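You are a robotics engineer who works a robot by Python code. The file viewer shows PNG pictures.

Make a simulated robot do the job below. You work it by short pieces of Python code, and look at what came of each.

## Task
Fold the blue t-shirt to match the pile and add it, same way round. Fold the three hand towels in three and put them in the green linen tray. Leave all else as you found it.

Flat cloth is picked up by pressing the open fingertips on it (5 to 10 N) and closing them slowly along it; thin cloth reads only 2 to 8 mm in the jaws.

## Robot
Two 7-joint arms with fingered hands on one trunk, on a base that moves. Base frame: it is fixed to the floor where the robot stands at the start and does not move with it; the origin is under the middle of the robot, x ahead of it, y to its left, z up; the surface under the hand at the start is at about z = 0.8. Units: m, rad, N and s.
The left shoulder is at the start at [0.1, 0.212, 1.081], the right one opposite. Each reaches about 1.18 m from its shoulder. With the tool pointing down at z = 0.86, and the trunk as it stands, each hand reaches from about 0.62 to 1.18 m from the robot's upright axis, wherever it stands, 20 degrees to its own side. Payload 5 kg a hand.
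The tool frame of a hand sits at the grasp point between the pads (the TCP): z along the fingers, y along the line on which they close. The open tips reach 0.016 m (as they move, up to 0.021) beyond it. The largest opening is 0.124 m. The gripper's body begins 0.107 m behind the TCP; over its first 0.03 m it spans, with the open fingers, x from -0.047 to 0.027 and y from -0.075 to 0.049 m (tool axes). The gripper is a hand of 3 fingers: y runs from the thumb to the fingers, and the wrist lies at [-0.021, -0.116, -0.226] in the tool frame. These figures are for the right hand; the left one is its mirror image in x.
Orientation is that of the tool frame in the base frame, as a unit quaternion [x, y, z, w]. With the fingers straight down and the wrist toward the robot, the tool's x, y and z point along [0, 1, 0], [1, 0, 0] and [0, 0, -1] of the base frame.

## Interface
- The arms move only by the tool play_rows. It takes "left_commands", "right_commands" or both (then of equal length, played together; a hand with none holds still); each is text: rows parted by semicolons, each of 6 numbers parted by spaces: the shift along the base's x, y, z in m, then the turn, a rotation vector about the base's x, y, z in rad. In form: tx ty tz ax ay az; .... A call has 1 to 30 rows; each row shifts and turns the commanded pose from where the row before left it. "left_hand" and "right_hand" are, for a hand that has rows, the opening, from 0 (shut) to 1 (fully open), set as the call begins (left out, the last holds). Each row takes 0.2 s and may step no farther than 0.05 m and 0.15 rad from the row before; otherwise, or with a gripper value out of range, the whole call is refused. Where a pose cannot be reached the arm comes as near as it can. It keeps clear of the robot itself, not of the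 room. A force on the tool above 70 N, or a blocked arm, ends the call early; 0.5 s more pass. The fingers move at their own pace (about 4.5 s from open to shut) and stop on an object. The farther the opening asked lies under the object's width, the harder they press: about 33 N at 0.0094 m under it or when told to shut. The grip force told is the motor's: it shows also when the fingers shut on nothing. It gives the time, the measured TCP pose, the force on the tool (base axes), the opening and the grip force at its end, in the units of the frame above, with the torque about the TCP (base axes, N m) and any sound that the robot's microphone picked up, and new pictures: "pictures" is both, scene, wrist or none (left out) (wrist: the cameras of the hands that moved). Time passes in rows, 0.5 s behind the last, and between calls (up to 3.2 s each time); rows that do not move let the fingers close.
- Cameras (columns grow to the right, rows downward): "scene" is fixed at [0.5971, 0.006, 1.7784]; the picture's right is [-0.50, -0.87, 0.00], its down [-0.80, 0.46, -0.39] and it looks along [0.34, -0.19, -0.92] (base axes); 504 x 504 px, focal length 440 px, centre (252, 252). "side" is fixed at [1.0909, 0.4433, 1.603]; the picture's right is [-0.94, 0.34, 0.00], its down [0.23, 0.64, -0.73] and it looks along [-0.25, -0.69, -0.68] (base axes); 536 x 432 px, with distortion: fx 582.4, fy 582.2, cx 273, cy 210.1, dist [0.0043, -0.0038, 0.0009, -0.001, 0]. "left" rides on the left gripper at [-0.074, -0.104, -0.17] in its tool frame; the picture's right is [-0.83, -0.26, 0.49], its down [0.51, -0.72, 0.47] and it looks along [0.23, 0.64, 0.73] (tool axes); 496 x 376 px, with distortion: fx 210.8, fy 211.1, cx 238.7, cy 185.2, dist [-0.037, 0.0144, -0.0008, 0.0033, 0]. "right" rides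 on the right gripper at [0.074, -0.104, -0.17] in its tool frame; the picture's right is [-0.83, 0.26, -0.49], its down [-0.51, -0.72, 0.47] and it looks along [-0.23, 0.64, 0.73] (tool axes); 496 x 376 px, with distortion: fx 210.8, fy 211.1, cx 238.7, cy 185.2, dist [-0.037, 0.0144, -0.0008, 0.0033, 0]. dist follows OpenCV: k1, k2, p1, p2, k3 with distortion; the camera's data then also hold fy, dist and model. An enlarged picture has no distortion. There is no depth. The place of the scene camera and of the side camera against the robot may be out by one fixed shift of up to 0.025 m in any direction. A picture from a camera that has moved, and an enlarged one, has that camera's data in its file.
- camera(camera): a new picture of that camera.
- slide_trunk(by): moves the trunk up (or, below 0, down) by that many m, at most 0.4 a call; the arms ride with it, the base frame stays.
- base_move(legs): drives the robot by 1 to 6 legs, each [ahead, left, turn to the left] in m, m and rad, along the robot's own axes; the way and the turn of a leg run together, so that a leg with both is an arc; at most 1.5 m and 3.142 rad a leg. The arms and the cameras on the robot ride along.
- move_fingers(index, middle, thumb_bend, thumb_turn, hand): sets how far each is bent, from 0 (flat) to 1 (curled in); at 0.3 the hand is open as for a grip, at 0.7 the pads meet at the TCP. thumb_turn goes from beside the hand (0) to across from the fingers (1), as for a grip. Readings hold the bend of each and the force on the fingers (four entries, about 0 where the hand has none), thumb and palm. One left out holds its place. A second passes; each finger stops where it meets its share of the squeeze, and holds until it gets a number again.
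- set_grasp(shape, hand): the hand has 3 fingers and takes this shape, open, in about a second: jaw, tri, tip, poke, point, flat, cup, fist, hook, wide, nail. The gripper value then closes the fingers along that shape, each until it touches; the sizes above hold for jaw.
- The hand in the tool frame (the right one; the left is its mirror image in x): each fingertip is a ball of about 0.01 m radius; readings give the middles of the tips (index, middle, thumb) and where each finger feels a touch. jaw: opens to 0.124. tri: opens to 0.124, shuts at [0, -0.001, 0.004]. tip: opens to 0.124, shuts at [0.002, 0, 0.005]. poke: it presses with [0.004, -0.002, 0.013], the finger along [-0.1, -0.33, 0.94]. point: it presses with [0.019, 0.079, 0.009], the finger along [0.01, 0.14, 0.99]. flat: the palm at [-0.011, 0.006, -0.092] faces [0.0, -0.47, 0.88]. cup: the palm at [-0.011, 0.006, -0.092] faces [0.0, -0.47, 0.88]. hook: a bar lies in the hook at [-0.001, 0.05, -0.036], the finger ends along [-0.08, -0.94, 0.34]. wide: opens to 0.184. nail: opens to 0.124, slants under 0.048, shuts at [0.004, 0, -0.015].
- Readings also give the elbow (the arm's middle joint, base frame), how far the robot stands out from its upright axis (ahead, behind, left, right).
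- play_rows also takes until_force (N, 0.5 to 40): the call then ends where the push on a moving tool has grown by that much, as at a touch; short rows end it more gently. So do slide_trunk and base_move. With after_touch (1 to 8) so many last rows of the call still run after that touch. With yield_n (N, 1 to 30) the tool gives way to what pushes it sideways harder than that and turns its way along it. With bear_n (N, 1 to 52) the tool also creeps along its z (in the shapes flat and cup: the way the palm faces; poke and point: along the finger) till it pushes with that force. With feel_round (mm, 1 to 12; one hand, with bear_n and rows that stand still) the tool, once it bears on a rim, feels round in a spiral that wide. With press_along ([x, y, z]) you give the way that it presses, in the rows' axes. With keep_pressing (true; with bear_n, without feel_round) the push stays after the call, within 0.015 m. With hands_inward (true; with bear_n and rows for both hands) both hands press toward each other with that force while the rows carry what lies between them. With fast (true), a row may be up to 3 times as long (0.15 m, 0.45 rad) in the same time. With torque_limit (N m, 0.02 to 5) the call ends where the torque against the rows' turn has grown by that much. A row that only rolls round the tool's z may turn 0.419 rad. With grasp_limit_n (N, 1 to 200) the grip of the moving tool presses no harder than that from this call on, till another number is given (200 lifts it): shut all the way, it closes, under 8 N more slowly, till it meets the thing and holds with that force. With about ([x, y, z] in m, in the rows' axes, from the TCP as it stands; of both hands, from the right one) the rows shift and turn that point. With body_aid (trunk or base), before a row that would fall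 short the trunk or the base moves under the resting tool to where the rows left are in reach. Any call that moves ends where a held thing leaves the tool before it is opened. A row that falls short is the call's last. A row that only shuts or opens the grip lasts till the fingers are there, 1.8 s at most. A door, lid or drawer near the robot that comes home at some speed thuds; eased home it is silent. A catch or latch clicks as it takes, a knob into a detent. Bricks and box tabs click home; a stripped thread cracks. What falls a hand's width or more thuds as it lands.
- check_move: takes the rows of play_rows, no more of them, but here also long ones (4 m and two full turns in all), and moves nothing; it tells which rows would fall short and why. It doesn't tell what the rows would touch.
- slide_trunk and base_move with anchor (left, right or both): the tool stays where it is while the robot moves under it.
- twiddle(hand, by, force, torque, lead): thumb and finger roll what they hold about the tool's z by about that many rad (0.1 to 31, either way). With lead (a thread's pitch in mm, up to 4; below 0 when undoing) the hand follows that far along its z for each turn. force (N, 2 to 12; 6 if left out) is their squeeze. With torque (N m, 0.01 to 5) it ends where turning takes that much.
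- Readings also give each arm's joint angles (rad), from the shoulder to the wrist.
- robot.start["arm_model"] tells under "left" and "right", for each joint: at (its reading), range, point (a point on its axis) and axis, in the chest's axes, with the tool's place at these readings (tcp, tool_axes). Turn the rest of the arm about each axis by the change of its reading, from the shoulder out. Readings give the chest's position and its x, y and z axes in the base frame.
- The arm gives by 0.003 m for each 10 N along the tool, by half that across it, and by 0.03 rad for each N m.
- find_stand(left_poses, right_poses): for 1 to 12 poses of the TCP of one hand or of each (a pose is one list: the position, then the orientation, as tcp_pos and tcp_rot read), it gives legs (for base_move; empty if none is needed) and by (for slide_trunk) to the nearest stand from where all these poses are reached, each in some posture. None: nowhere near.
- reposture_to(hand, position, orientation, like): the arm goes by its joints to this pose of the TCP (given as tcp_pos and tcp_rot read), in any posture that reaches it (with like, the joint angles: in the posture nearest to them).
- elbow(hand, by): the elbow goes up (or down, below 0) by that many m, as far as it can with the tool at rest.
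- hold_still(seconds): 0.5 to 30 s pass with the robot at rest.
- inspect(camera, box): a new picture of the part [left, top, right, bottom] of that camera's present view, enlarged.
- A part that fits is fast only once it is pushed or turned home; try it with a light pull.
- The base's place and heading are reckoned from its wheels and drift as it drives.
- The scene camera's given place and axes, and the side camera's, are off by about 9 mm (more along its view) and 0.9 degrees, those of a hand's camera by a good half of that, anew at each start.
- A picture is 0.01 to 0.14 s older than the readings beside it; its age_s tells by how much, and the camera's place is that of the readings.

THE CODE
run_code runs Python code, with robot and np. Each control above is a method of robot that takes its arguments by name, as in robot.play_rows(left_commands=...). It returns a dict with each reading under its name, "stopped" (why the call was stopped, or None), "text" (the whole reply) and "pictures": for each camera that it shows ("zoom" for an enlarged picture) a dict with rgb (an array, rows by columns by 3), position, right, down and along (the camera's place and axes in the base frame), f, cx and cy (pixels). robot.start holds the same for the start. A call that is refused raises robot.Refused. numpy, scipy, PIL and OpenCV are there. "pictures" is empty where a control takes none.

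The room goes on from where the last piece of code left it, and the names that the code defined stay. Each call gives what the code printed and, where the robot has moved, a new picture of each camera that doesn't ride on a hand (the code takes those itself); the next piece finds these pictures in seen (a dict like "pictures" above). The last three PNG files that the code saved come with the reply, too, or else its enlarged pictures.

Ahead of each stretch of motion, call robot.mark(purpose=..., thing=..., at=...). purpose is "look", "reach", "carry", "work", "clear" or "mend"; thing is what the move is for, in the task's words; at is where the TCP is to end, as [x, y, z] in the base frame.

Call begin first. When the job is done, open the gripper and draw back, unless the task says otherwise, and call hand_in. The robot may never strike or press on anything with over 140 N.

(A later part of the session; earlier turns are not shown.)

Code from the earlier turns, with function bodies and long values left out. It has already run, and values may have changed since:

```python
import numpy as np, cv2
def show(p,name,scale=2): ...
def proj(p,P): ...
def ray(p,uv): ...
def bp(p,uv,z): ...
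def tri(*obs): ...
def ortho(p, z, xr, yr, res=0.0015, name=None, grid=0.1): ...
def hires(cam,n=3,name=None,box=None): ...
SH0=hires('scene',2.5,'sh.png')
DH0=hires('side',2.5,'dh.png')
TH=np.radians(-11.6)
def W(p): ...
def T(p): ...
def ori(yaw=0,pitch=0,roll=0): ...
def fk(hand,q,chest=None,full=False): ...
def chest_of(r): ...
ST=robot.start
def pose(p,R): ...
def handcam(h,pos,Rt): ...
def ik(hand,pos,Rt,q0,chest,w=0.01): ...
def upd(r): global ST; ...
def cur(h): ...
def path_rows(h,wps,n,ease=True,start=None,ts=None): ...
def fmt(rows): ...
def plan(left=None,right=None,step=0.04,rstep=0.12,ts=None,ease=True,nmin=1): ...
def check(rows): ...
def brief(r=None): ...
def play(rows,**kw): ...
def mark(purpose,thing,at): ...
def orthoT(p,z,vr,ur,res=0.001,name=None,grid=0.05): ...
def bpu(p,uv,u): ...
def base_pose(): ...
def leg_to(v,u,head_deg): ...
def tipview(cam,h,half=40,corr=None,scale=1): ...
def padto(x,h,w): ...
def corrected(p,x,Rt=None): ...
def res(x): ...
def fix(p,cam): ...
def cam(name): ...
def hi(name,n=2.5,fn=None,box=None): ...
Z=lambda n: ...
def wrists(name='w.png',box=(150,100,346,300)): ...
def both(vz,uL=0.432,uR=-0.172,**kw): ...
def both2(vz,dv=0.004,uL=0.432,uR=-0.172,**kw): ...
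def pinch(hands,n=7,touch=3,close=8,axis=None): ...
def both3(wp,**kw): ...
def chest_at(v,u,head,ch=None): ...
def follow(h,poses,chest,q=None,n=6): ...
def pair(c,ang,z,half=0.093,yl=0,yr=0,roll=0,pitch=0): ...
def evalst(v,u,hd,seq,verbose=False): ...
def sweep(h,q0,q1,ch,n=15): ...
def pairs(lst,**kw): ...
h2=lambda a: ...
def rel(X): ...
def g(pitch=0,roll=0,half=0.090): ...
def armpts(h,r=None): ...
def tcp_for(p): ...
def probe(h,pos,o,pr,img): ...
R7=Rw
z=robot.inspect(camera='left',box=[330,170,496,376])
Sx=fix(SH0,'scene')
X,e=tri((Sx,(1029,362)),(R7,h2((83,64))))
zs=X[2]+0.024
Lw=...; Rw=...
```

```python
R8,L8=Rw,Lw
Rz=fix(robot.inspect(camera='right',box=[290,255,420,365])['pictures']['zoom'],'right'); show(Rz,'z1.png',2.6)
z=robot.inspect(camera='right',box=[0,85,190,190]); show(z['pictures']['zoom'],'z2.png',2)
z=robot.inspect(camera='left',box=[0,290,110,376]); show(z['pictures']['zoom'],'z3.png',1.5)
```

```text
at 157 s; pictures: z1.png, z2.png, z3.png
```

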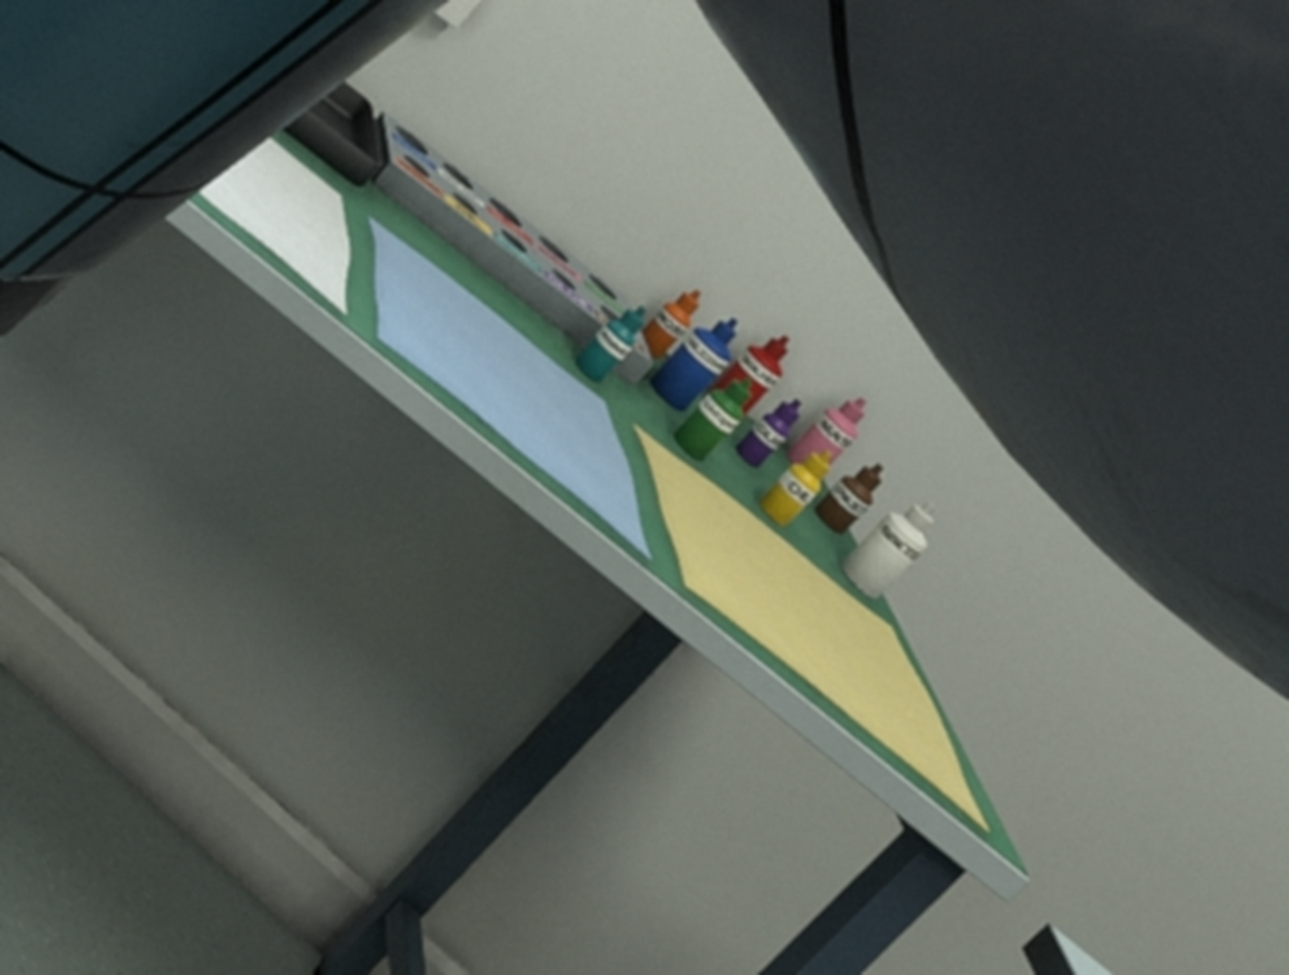

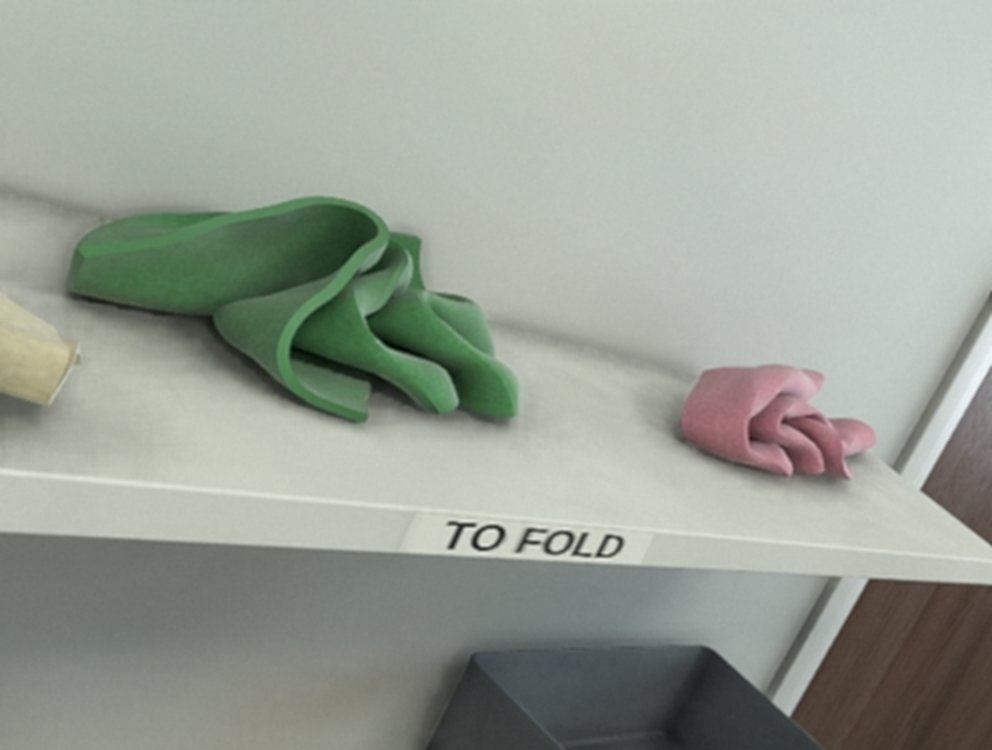

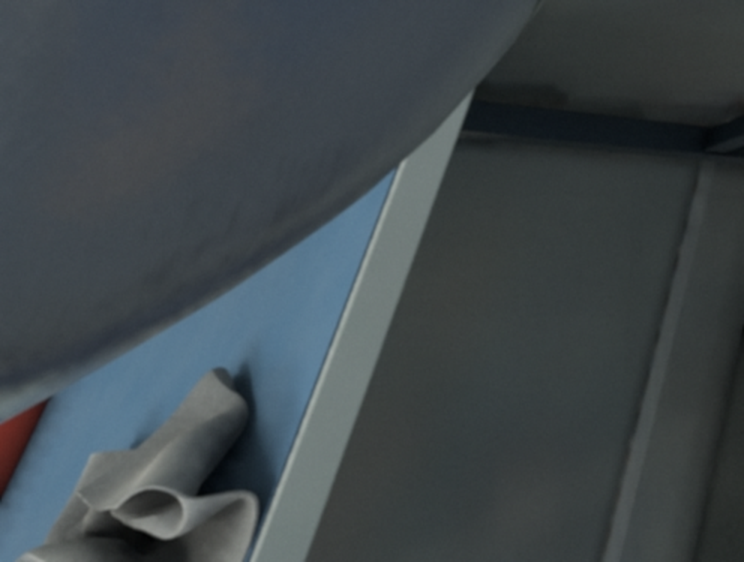

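```python
k=2.6
Dx=fix(DH0,'side'); Dx2=hi('side',2.5,'dh.png',box=[268,0,536,216])
for nm,uv in(('leg1',(778,113)),('leg2',(801,168)),('leg3',(853,214)),('leg4',(1214,190)),('leg5',(1283,206)),('skirt',(690,110)),('skirt2',(900,100))): print(nm,T(bp(Dx,uv,0)))
for nm,uv in(('leg3',(478,672)),('leg2',(479,636)),('legb',(640,730)),('dark leg',(390,503)),('skirt',(560,680))): print(nm,T(bp(R8,h2(uv),0)))
for z in(0.75,0.8,0.85):
    print(z,[T(bp(Rz,np.array(uv)/k,z))[:2].round(3).tolist() for uv in((1028,876),(185,200),(371,218),(379,337),(650,558),(605,401),(636,425),(686,585),(990,829),(893,626))])
print('next table',T(bp(Rz,np.array((1050,926))/k,0.8)))
print('blue table',[T(bp(L8,h2(uv),0.8)).round(2).tolist() for uv in((122,622),(75,750))],[T(bp(L8,h2(uv),0.0)).round(2).tolist() for uv in((372,582),(240,627),(215,750),(650,470))])
```

```text
leg1 [ 0.3128 -2.4236  0.    ]
leg2 [ 0.3108 -2.1634  0.    ]
leg3 [ 0.241  -1.9584  0.    ]
leg4 [-0.5546 -1.9567  0.    ]
leg5 [-0.6734 -1.8739  0.    ]
skirt [ 0.5138 -2.4641  0.    ]
skirt2 [ 0.0144 -2.4519  0.    ]
leg3 [ 0.2105 -2.0065  0.    ]
leg2 [ 0.2745 -2.1894  0.    ]
legb [-0.6323 -2.4872  0.    ]
dark leg [ 1.0908 -2.5363  0.    ]
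skirt [-0.1704 -2.3568  0.    ]
0.75 [[-0.728, -2.088], [0.096, -2.093], [-0.135, -2.412], [-0.116, -2.131], [-0.392, -2.12], [-0.413, -2.41], [-0.449, -2.41], [-0.428, -2.123], [-0.709, -2.12], [-0.73, -2.408]]
0.8 [[-0.632, -1.951], [0.129, -1.955], [-0.084, -2.25], [-0.067, -1.991], [-0.321, -1.981], [-0.341, -2.249], [-0.374, -2.249], [-0.354, -1.984], [-0.614, -1.981], [-0.634, -2.247]]
0.85 [[-0.536, -1.815], [0.163, -1.818], [-0.033, -2.089], [-0.018, -1.851], [-0.251, -1.842], [-0.269, -2.087], [-0.299, -2.088], [-0.281, -1.845], [-0.519, -1.842], [-0.538, -2.086]]
next table [-0.6247 -1.8971  0.8   ]
blue table [[-0.59, 0.75, 0.8], [-0.6, 0.56, 0.8]] [[-0.62, 0.96, 0.0], [-1.37, 0.98, 0.0], [-1.39, 0.58, 0.0], [0.45, 0.98, 0.0]]
at 157 s; pictures: dh.png
```

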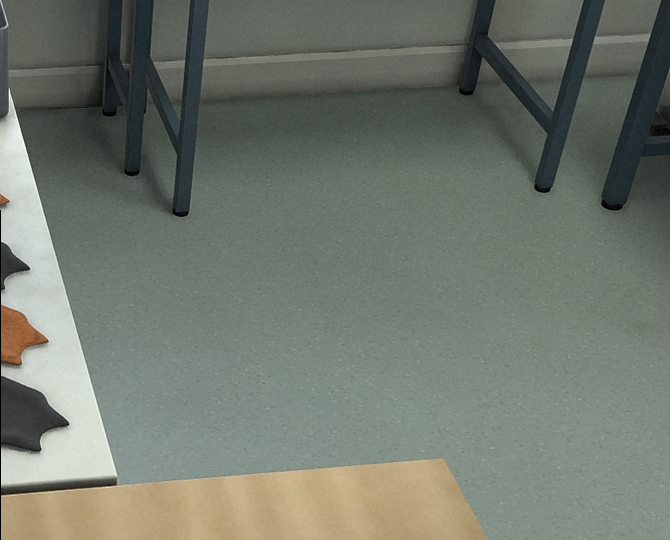

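```python
mark('look','the three hand towels',W([-0.2,-0.65,1.33]))
r=upd(robot.base_move(legs=[leg_to(0.0,0.0,-42)])); brief(); print(base_pose())
Lw=cam('left'); Rw=cam('right'); show(Lw,'l.png'); show(Rw,'r.png')
```

```text
t 159.7 stopped: None
  left T [ 0.623  -0.0992  1.1203] yaw,roll,-pitch [33.5  0.3 -3.1] F [-0.4, -0.4, 0.5] w 0.0 g 0.2 elbowT [0.61 0.26 1.45]
  right T [-0.2448 -0.7223  1.3304] yaw,roll,-pitch [-123.4    0.4  -37.9] F [-0.2, -0.2, -0.1] w 0.0441 g 0.0 elbowT [-0.53 -0.31  1.45]
(array([-0.0044, -0.0002]), np.float64(-40.76834247495725))
at 160 s; pictures: scene, side, l.png, r.png
```

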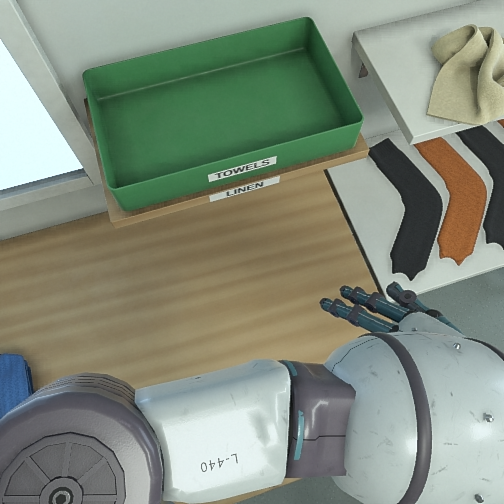

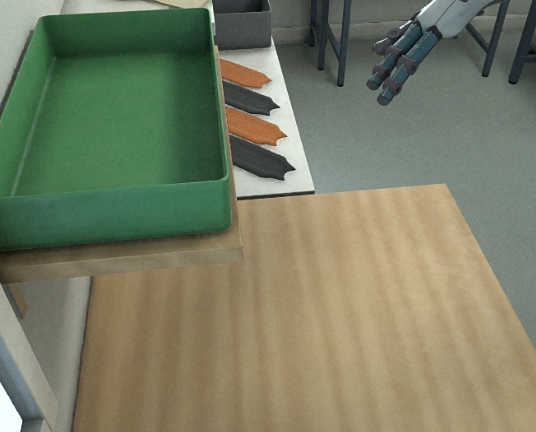

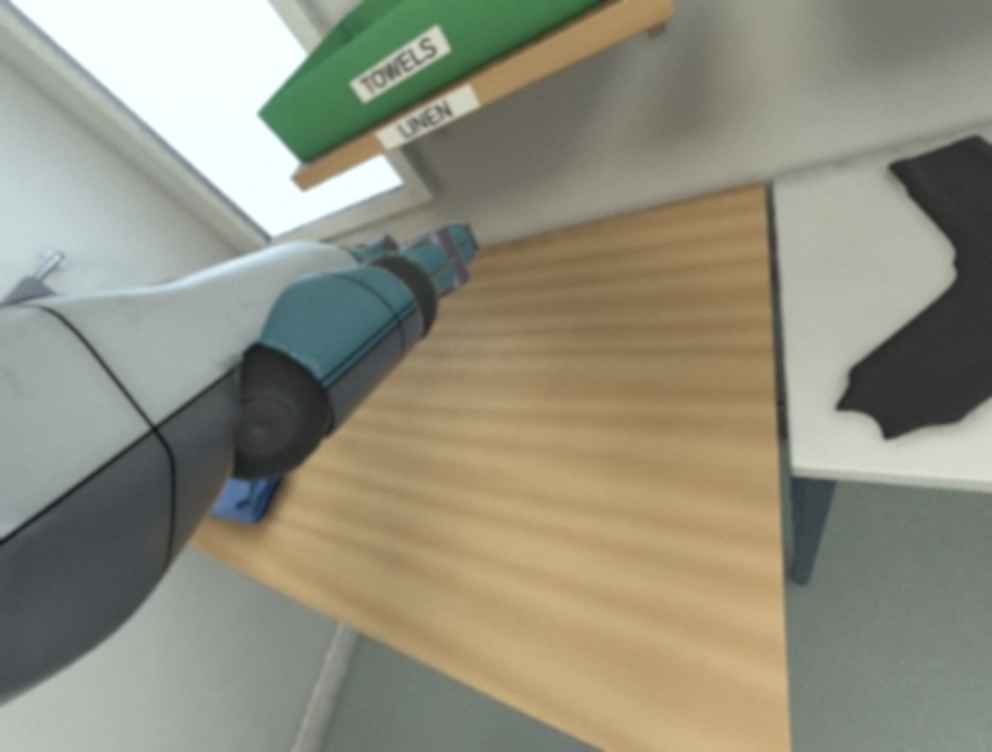

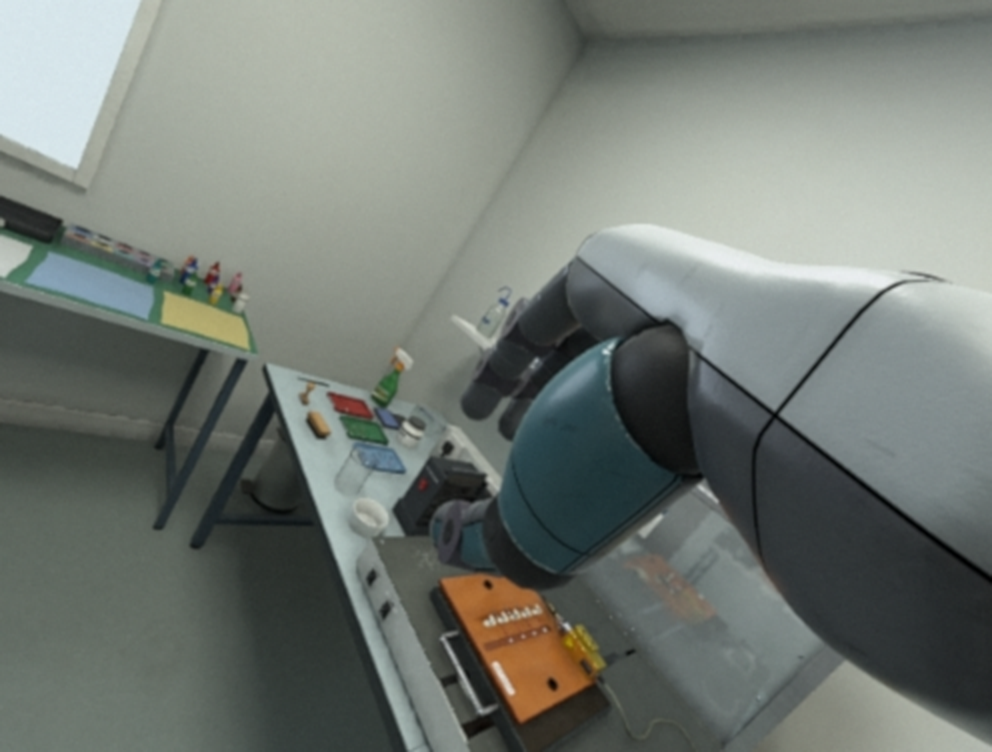

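```python
R9=Rw
Rz2=fix(robot.inspect(camera='right',box=[0,90,140,196])['pictures']['zoom'],'right'); show(Rz2,'z1.png',2.4)
Rz3=fix(robot.inspect(camera='right',box=[160,200,460,376])['pictures']['zoom'],'right'); show(Rz3,'z2.png',2.4)
print(T(R9['position']))
for nm,a,b in(('green table corner',(256,351),(1028,876)),('next corner',(265,364),(1050,926)),('yellow near',(249,349),(990,829)),('blue c',(26,282),(379,337)),('blue far',(154,288),(605,401))):
    X,e=tri((R9,h2(a)),(Rz,np.array(b)/2.6)); print(nm,T(X),e)
print([T(bp(R9,h2(uv),0.8)).round(2).tolist() for uv in((265,364),(330,560),(407,750))],T(bp(R9,h2((195,545)),0)),T(bp(R9,h2((158,527)),0)))
```

```text
[-0.0841 -0.6077  1.402 ]
green table corner [-0.5371 -1.8211  0.8535] [0.0057, 0.0057]
next corner [-0.5825 -1.8374  0.8207] [0.0018, 0.0018]
yellow near [-0.5242 -1.8489  0.8471] [0.0003, 0.0003]
blue c [-0.0361 -1.8996  0.829 ] [0.0034, 0.0034]
blue far [-0.2857 -2.1208  0.8348] [0.0047, 0.0047]
[[-0.6, -1.88, 0.8], [-0.57, -1.11, 0.8], [-0.58, -0.78, 0.8]] [-0.6859 -1.8803  0.    ] [-0.569  -1.9677  0.    ]
at 160 s; pictures: z1.png, z2.png
```

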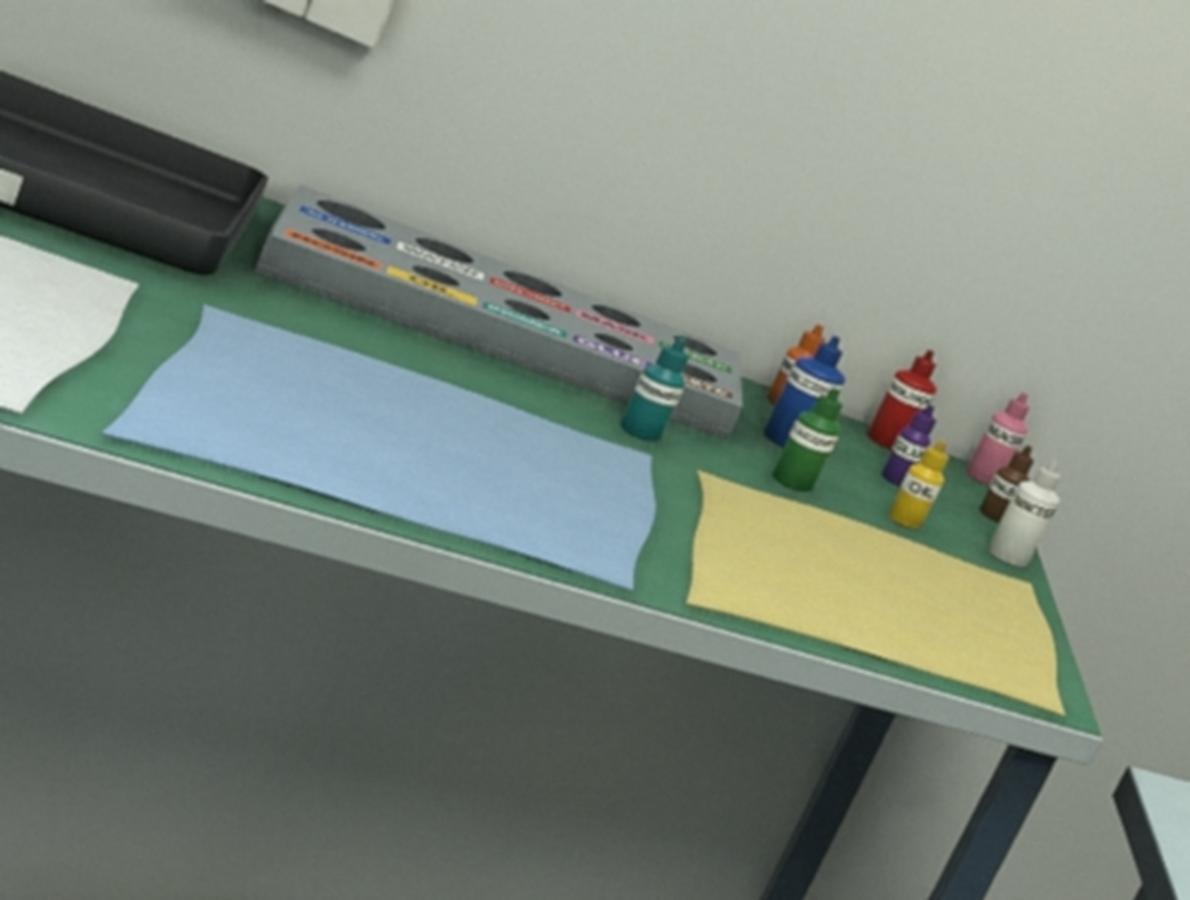

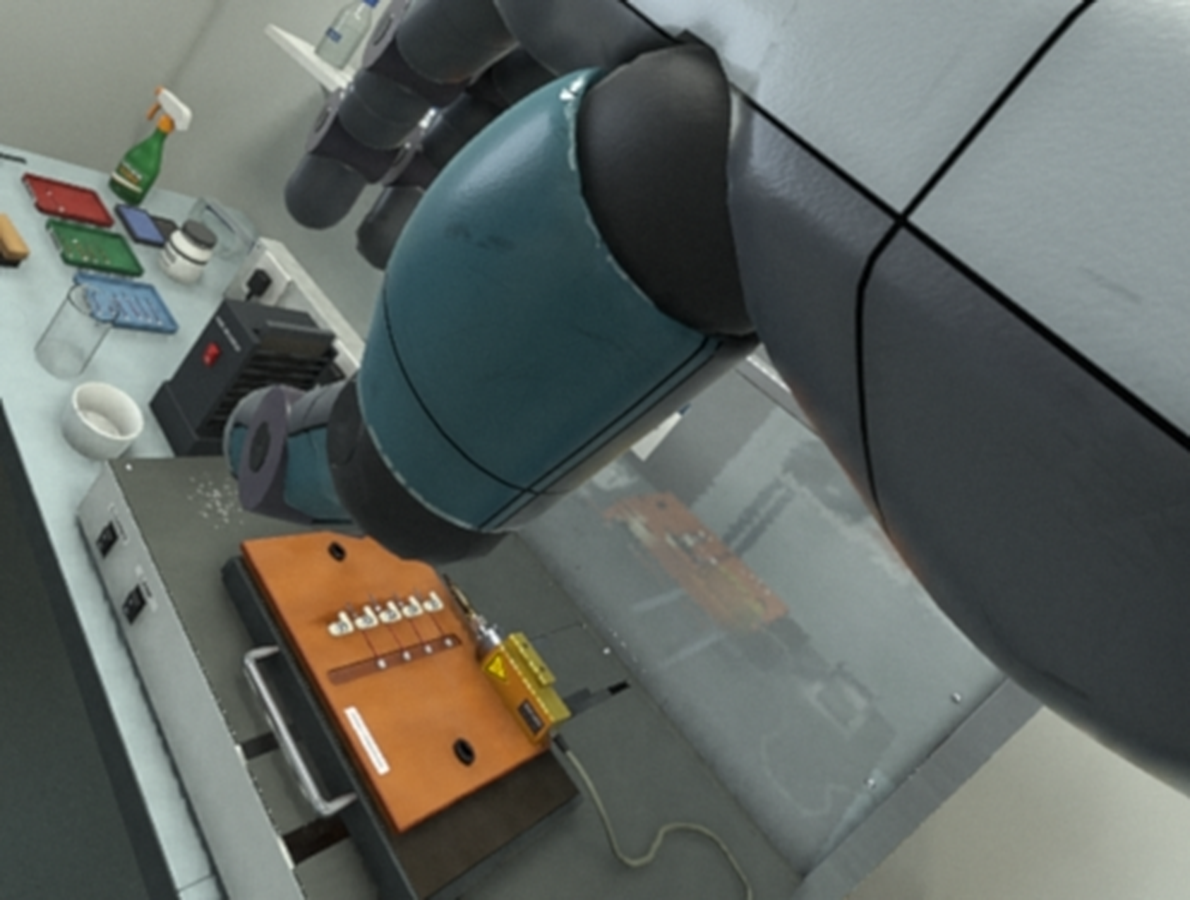

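```python
def bpv(p,uv,v):
    o,d=ray(p,uv); o=T(o); d=T(d); return o+d*(v-o[0])/d[0]
for z in(0.84,0.88):
    b=T(bp(Rz3,np.array((805,875))/2.4,z)); print(z,b,T(bp(Rz3,np.array((110,462))/2.4,z)),bpv(Rz3,np.array((1005,680))/2.4,b[0]),bpv(Rz3,np.array((745,358))/2.4,b[0]),bpv(Rz3,np.array((830,440))/2.4,b[0]))
def loc(ahead,left,z,yaw=0,pitch=0,roll=0):
    (v,u),hd=base_pose(); a=np.radians(hd)
    return (W([v+ahead*np.cos(a)-left*np.sin(a),u+ahead*np.sin(a)+left*np.cos(a),z]),ori(hd+yaw,pitch,roll))
rows=plan(left=[loc(0.60,0.27,1.15,10,12)],right=[loc(0.62,-0.36,1.22,-35,22),loc(0.60,-0.27,1.15,-10,12)],step=0.048,rstep=0.13)
print(len(rows['left']),check(rows))
```

```text
0.84 [-1.3361 -0.502   0.84  ] [-0.6557 -1.1247  0.84  ] [-1.3361 -0.5004  1.1621] [-1.3361 -0.8835  1.2611] [-1.3361 -0.7528  1.246 ]
0.88 [-1.247  -0.5095  0.88  ] [-0.615  -1.0879  0.88  ] [-1.247  -0.508   1.1792] [-1.247  -0.8639  1.2711] [-1.247  -0.7425  1.2571]
21 right hand would fall short: row 2, 3 (row 2: joint 4 at its end (1 is at the shoulder); short by 0.02 m and 0.017 rad; another posture of the arm reaches the last pose; with body_aid the robot looks for a place from which the rows are in reach)
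left fingertips at the last pose, as now bent (base frame): [[0.646, -0.397, 1.203], [0.677, -0.382, 1.2], [0.583, -0.385, 1.221]]
right fingertips at the last pose, as now bent (base frame): [[0.171, -0.663, 1.152], [0.149, -0.675, 1.152], [0.134, -0.612, 1.139]]
at 160 s; pictures: scene, side
```

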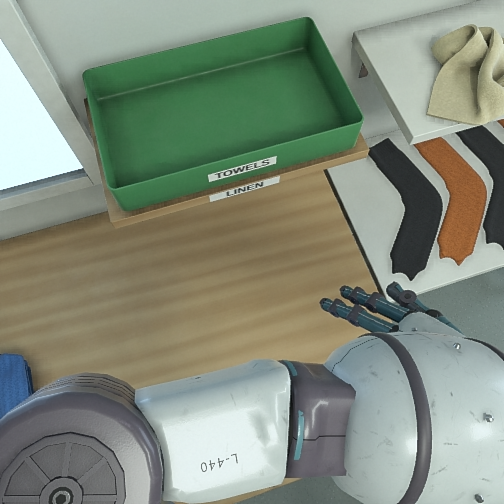

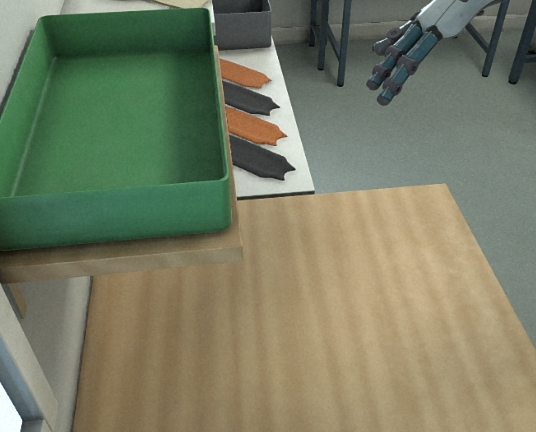

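```python
rows=plan(left=[loc(0.62,0.27,1.17,10,10)],right=[loc(0.45,-0.55,1.25,-55,20),loc(0.62,-0.27,1.17,-10,10)],step=0.048,rstep=0.13)
c=check(rows); print(len(rows['left']),c)
if 'every row' in c:
    mark('look','the three hand towels',W([-0.62,0.27,1.17]))
    play(rows,right_hand=0.5); brief(); print(ST['stands out'])
    r=upd(robot.base_move(legs=[leg_to(0.03,0.05,-165)])); brief(); print(base_pose())
    Lw=cam('left'); Rw=cam('right'); show(Lw,'l.png'); show(Rw,'r.png')
```

```text
15 right hand would fall short: row 2 (row 2: joint 4 at its end (1 is at the shoulder); short by 0.01 m and 0.017 rad; another posture of the arm reaches the last pose; with body_aid the robot looks for a place from which the rows are in reach)
left fingertips at the last pose, as now bent (base frame): [[0.66, -0.413, 1.22], [0.691, -0.398, 1.216], [0.597, -0.402, 1.239]]
right fingertips at the last pose, as now bent (base frame): [[0.184, -0.679, 1.171], [0.161, -0.69, 1.171], [0.146, -0.627, 1.161]]
at 160 s; pictures: scene, side
```

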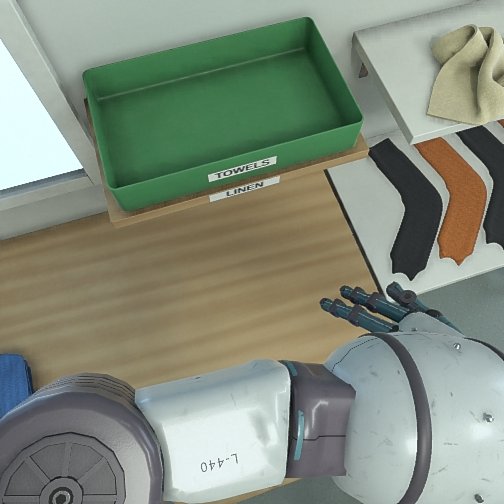

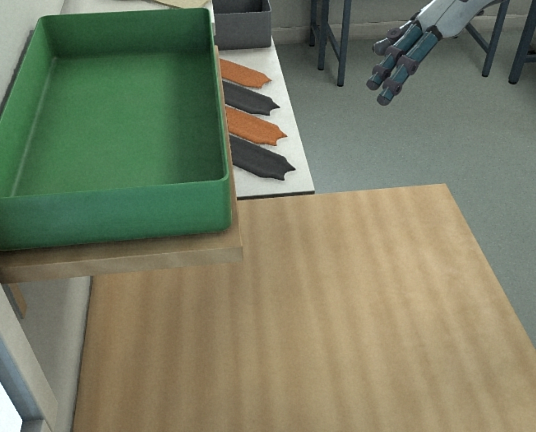

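```python
rows=plan(left=[loc(0.62,0.27,1.17,10,10)],right=[loc(0.46,-0.62,1.25,-60,20),loc(0.62,-0.27,1.17,-10,10)],step=0.048,rstep=0.13)
c=check(rows); print(len(rows['left']),c)
if 'every row' in c:
    mark('look','the three hand towels',W([-0.62,0.27,1.17]))
    play(rows,right_hand=0.5); brief(); print(ST['stands out'])
    r=upd(robot.base_move(legs=[leg_to(0.03,0.05,-165)])); brief(); print(base_pose())
    Lw=cam('left'); Rw=cam('right'); show(Lw,'l.png'); show(Rw,'r.png')
```

```text
17 every row is in reach
left fingertips at the last pose, as now bent (base frame): [[0.661, -0.413, 1.22], [0.692, -0.398, 1.216], [0.598, -0.402, 1.239]]
right fingertips at the last pose, as now bent (base frame): [[0.184, -0.679, 1.171], [0.161, -0.69, 1.171], [0.146, -0.627, 1.161]]
t 164.4 stopped: None
  left T [ 0.643  -0.1991  1.1696] yaw,roll,-pitch [-30.7  -0.   -9.7] F [-0.3, 0.3, 0.2] w 0.0 g 0.0 elbowT [0.6  0.33 1.38]
  right T [ 0.2892 -0.6092  1.1708] yaw,roll,-pitch [-51.    0.  -10.2] F [-0.4, 0.1, 0.1] w 0.0608 g 0.1 elbowT [-0.19 -0.66  1.18]
[0.75, 0.26, 0.73, 0.72]
t 170.0 stopped: None
  left T [-0.4682 -0.3966  1.1695] yaw,roll,-pitch [-151.9   -0.    -9.8] F [0.0, 0.5, 0.5] w 0.0 g 0.1 elbowT [ 0.01 -0.64  1.39]
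  right T [-0.6355  0.1179  1.1708] yaw,roll,-pitch [-172.1    0.   -10.2] F [0.2, 0.0, -0.1] w 0.0608 g 0.1 elbowT [-0.43  0.56  1.18]
(array([0.0352, 0.0521]), np.float64(-162.06350770415253))
at 170 s; pictures: scene, side, l.png, r.png
```

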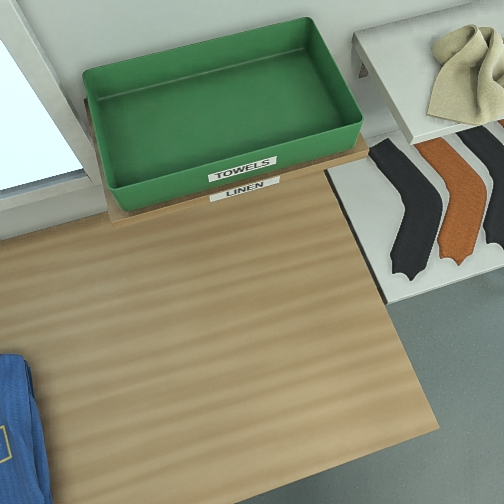

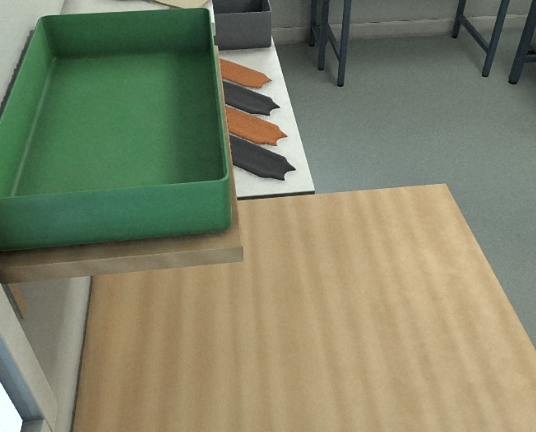

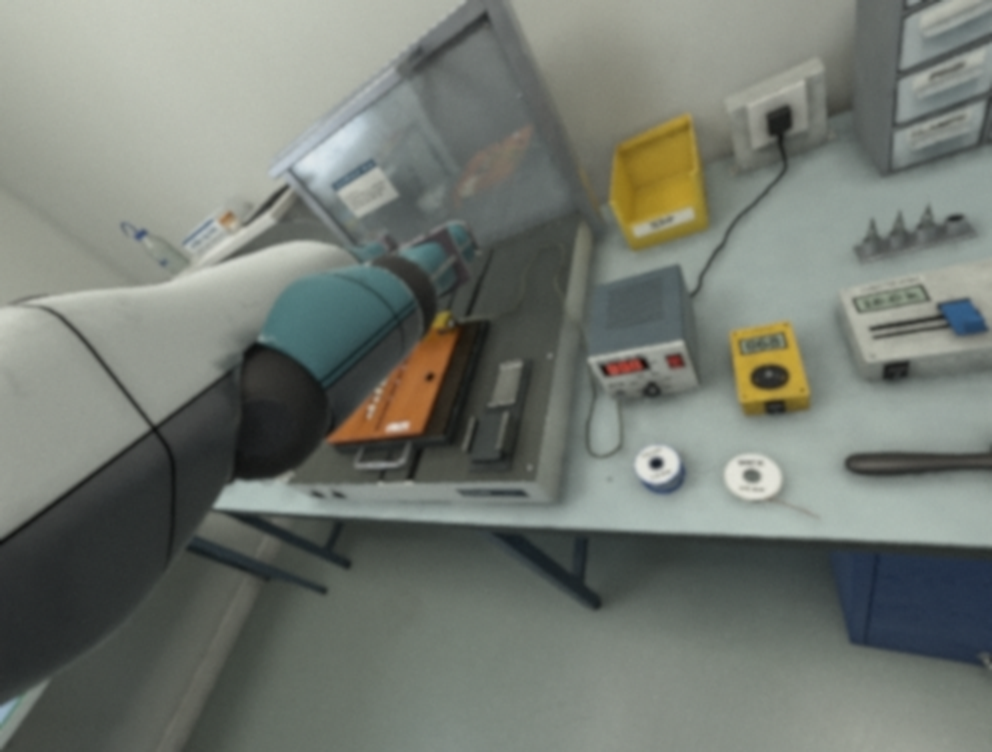

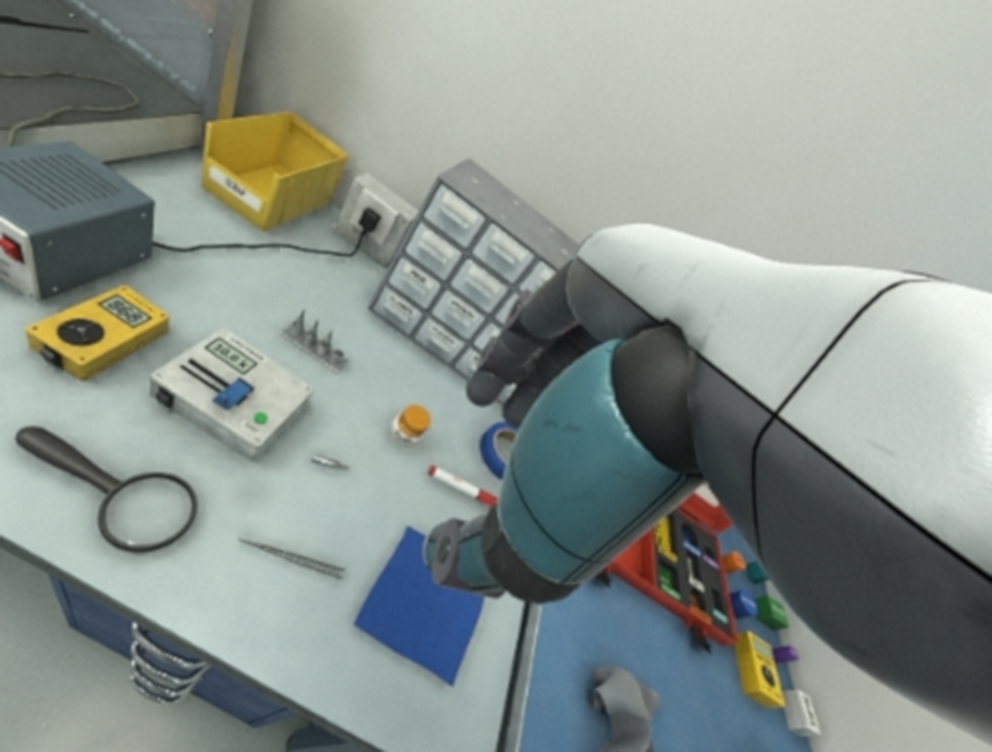

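```python
def legs_via(ps):
    x,y,th=ST['robot x, y, heading']; out=[]
    for v,u,hd in ps:
        gp=W([v,u,0])[:2]; gd=gp-np.array([x,y]); dth=(np.radians(hd)+TH-th+np.pi)%(2*np.pi)-np.pi
        a=th+dth/2; k=1 if abs(dth)<1e-4 else (dth/2)/np.sin(dth/2)
        out.append([float(k*(np.cos(a)*gd[0]+np.sin(a)*gd[1])),float(k*(-np.sin(a)*gd[0]+np.cos(a)*gd[1])),float(dth)])
        x,y=gp; th+=dth
    return out
lg=legs_via([(0.06,-0.35,-98),(0.2,-1.15,-85)]); print(lg)
mark('look','the three hand towels',W([0.52,-1.75,1.17]))
r=upd(robot.base_move(legs=lg)); brief(); print(base_pose())
Lw=cam('left'); Rw=cam('right'); show(Lw,'l.png'); show(Rw,'r.png')
```

```text
[[0.3077748813517997, 0.2926385124520372, 1.1181191398142154], [0.7977712170638714, 0.161239222090486, 0.22689280275926205]]
t 177.7 stopped: None
  left T [ 0.4777 -1.7475  1.1689] yaw,roll,-pitch [-76.6  -0.   -9.6] F [0.0, 1.0, 0.7] w 0.0 g 0.1 elbowT [ 0.83 -1.35  1.39]
  right T [-0.0626 -1.7789  1.1701] yaw,roll,-pitch [-96.9   0.  -10.1] F [-0.1, 0.0, -0.2] w 0.0608 g 0.0 elbowT [-0.43 -1.47  1.18]
(array([ 0.1741, -1.1492]), np.float64(-86.31848718785768))
at 178 s; pictures: scene, side, l.png, r.png
```

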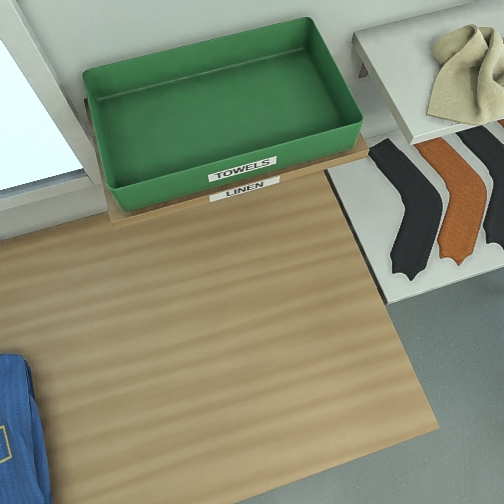

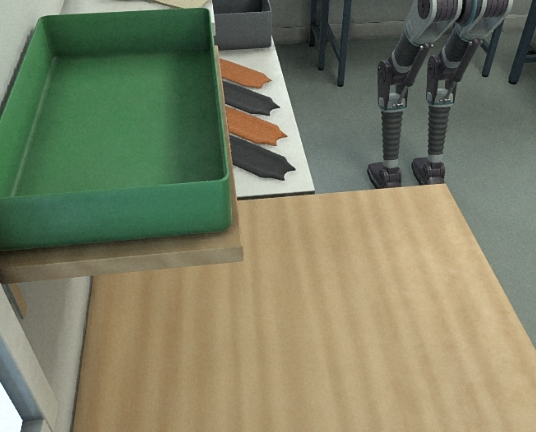

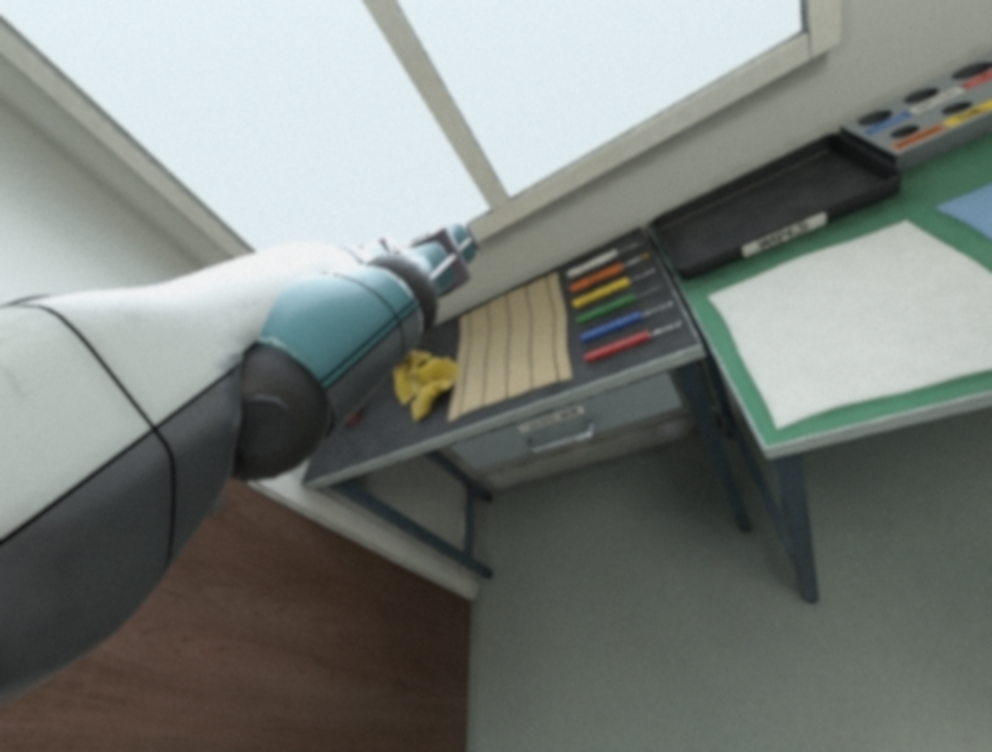

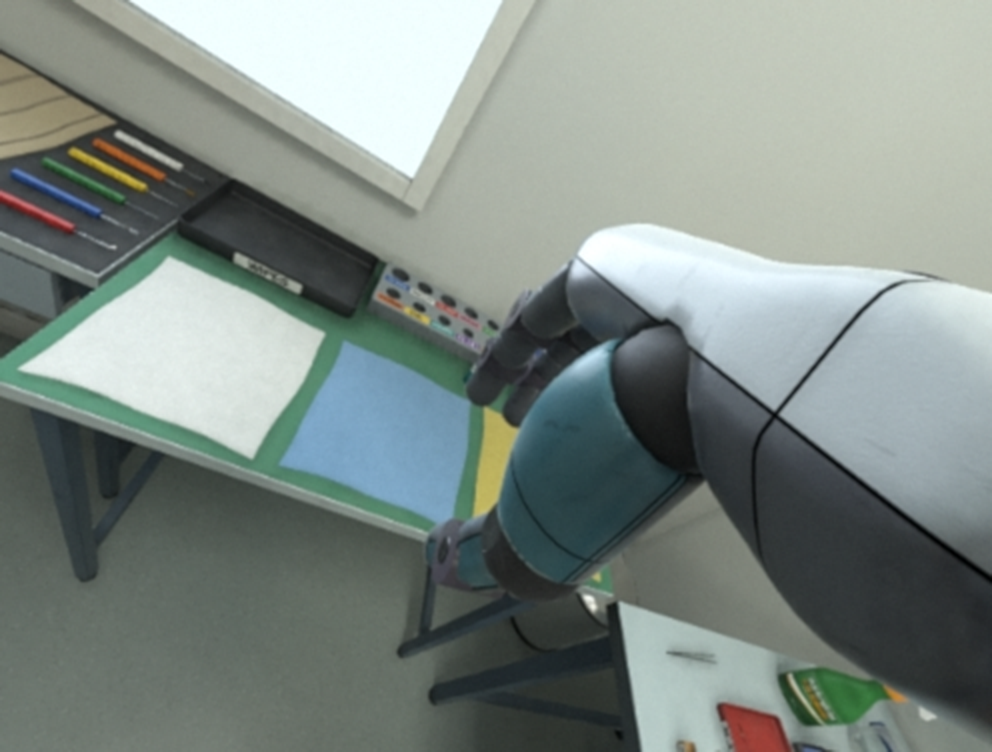

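```python
L10,R10=Lw,Rw
z=robot.inspect(camera='left',box=[160,130,330,250]); show(z['pictures']['zoom'],'z1.png',2.2)
z=robot.inspect(camera='right',box=[60,80,220,220]); show(z['pictures']['zoom'],'z2.png',2.2)
for nm,a,b in(('wipe a',(709,296),(168,256)),('wipe b',(776,428),(18,370)),('wipe c',(908,221),(325,332)),('table corner',(770,452),(-8,378)),('dark corner',(703,345),(97,277))):
    X,e=tri((L10,h2(a)),(R10,h2(b))); print(nm,T(X),e)
print([T(bp(L10,h2(uv),0.0)).round(2).tolist() for uv in((476,598),(468,750),(812,600))])
```

```text
wipe a [ 0.2875 -2.1817  0.7993] [0.0046, 0.0046]
wipe b [ 0.295  -1.9343  0.7976] [0.0024, 0.0024]
wipe c [ 0.0409 -2.179   0.8001] [0.006, 0.006]
table corner [ 0.3102 -1.9185  0.7845] [0.0066, 0.0066]
dark corner [ 0.3252 -2.0939  0.7953] [0.0036, 0.0036]
[[1.21, -2.04, 0.0], [1.22, -1.65, 0.0], [0.28, -1.93, 0.0]]
at 178 s; pictures: z1.png, z2.png
```

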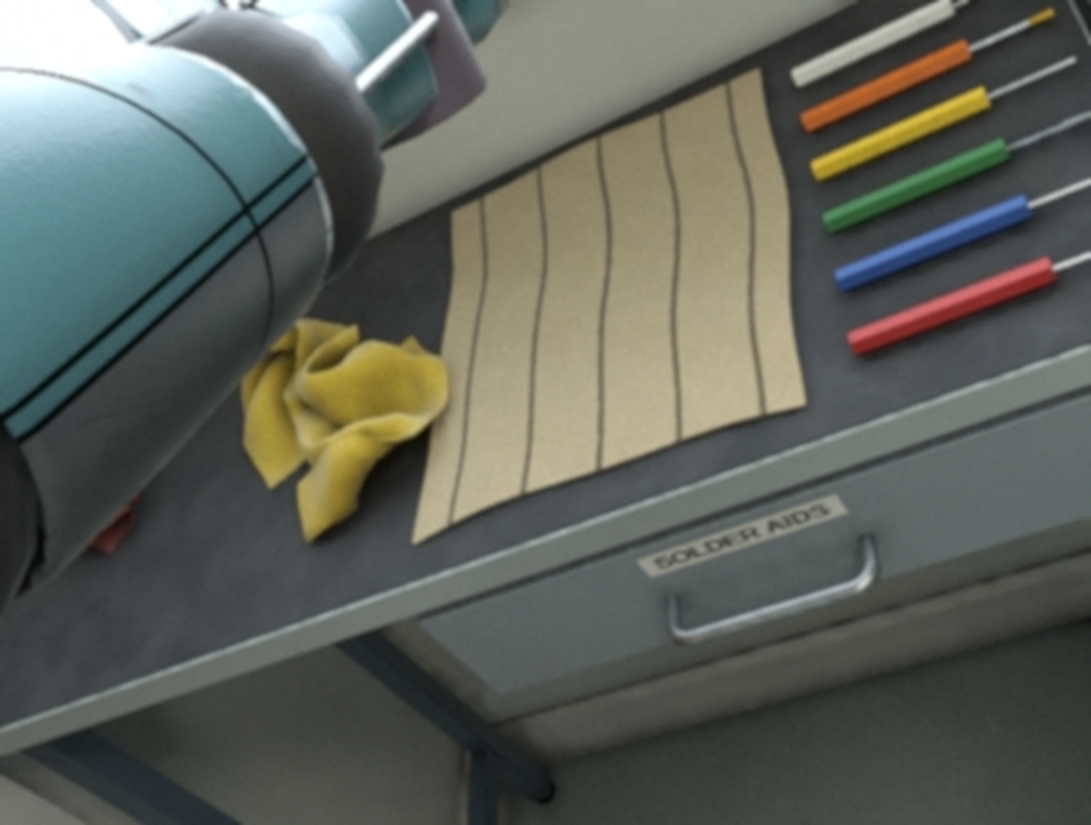

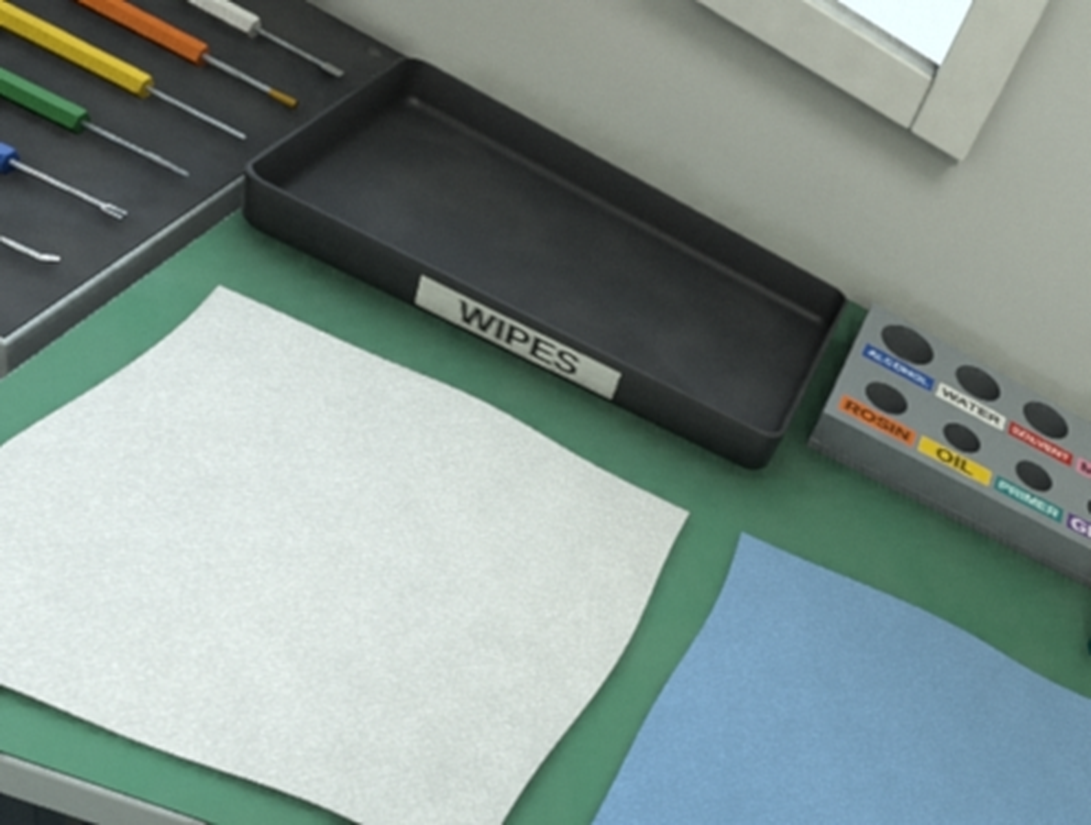

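```python
mark('reach','the three hand towels',W([0.85,-1.0,1.36]))
r=upd(robot.set_grasp(shape='jaw',hand='left'))
rows=plan(left=[loc(0.62,0.25,1.36,0,22)],right=[loc(0.62,-0.25,1.36,0,22)],step=0.048,rstep=0.13)
c=check(rows); print(len(rows['left']),c)
if 'every row' in c:
    play(rows,left_hand=0.5); brief(); print(ST['stands out'],ST['left_joint angles'],ST['right_joint angles'])
    r=upd(robot.base_move(legs=legs_via([(0.18,-0.83,0)]))); brief(); print(base_pose())
    Lw=cam('left'); Rw=cam('right'); show(Lw,'l.png'); show(Rw,'r.png')
```

```text
6 every row is in reach
left fingertips at the last pose, as now bent (base frame): [[0.081, -1.876, 1.384], [0.104, -1.885, 1.384], [0.098, -1.751, 1.331]]
right fingertips at the last pose, as now bent (base frame): [[-0.392, -1.781, 1.37], [-0.416, -1.777, 1.37], [-0.39, -1.703, 1.34]]
t 180.5 stopped: None
  left T [ 0.462  -1.7529  1.3602] yaw,roll,-pitch [-86.3   0.1 -22. ] F [-0.3, 0.4, 0.4] w 0.0608 g 0.1 elbowT [ 0.83 -1.33  1.41]
  right T [-0.0372 -1.7833  1.3595] yaw,roll,-pitch [-86.6  -0.  -22.1] F [-0.3, 0.3, 0.2] w 0.0608 g 0.1 elbowT [-0.4  -1.53  1.24]
[0.69, 0.26, 0.73, 0.69] [2.644, 1.206, -1.665, 2.29, 1.178, -1.34, 1.138] [1.73, 0.981, -0.586, 2.293, 0.997, -1.775, 0.922]
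t 184.7 stopped: None
  left T [ 0.8122 -0.5898  1.3595] yaw,roll,-pitch [ -1.3   0.1 -22. ] F [-0.3, -0.3, 0.9] w 0.0616 g 0.1 elbowT [ 0.42 -0.18  1.4 ]
  right T [ 0.7997 -1.0896  1.3592] yaw,roll,-pitch [ -1.6   0.  -22.1] F [-0.1, -0.3, 0.2] w 0.0608 g 0.1 elbowT [ 0.51 -1.43  1.24]
(array([ 0.1846, -0.8251]), np.float64(-1.6353250675220168))
at 185 s; pictures: scene, side, l.png, r.png
```

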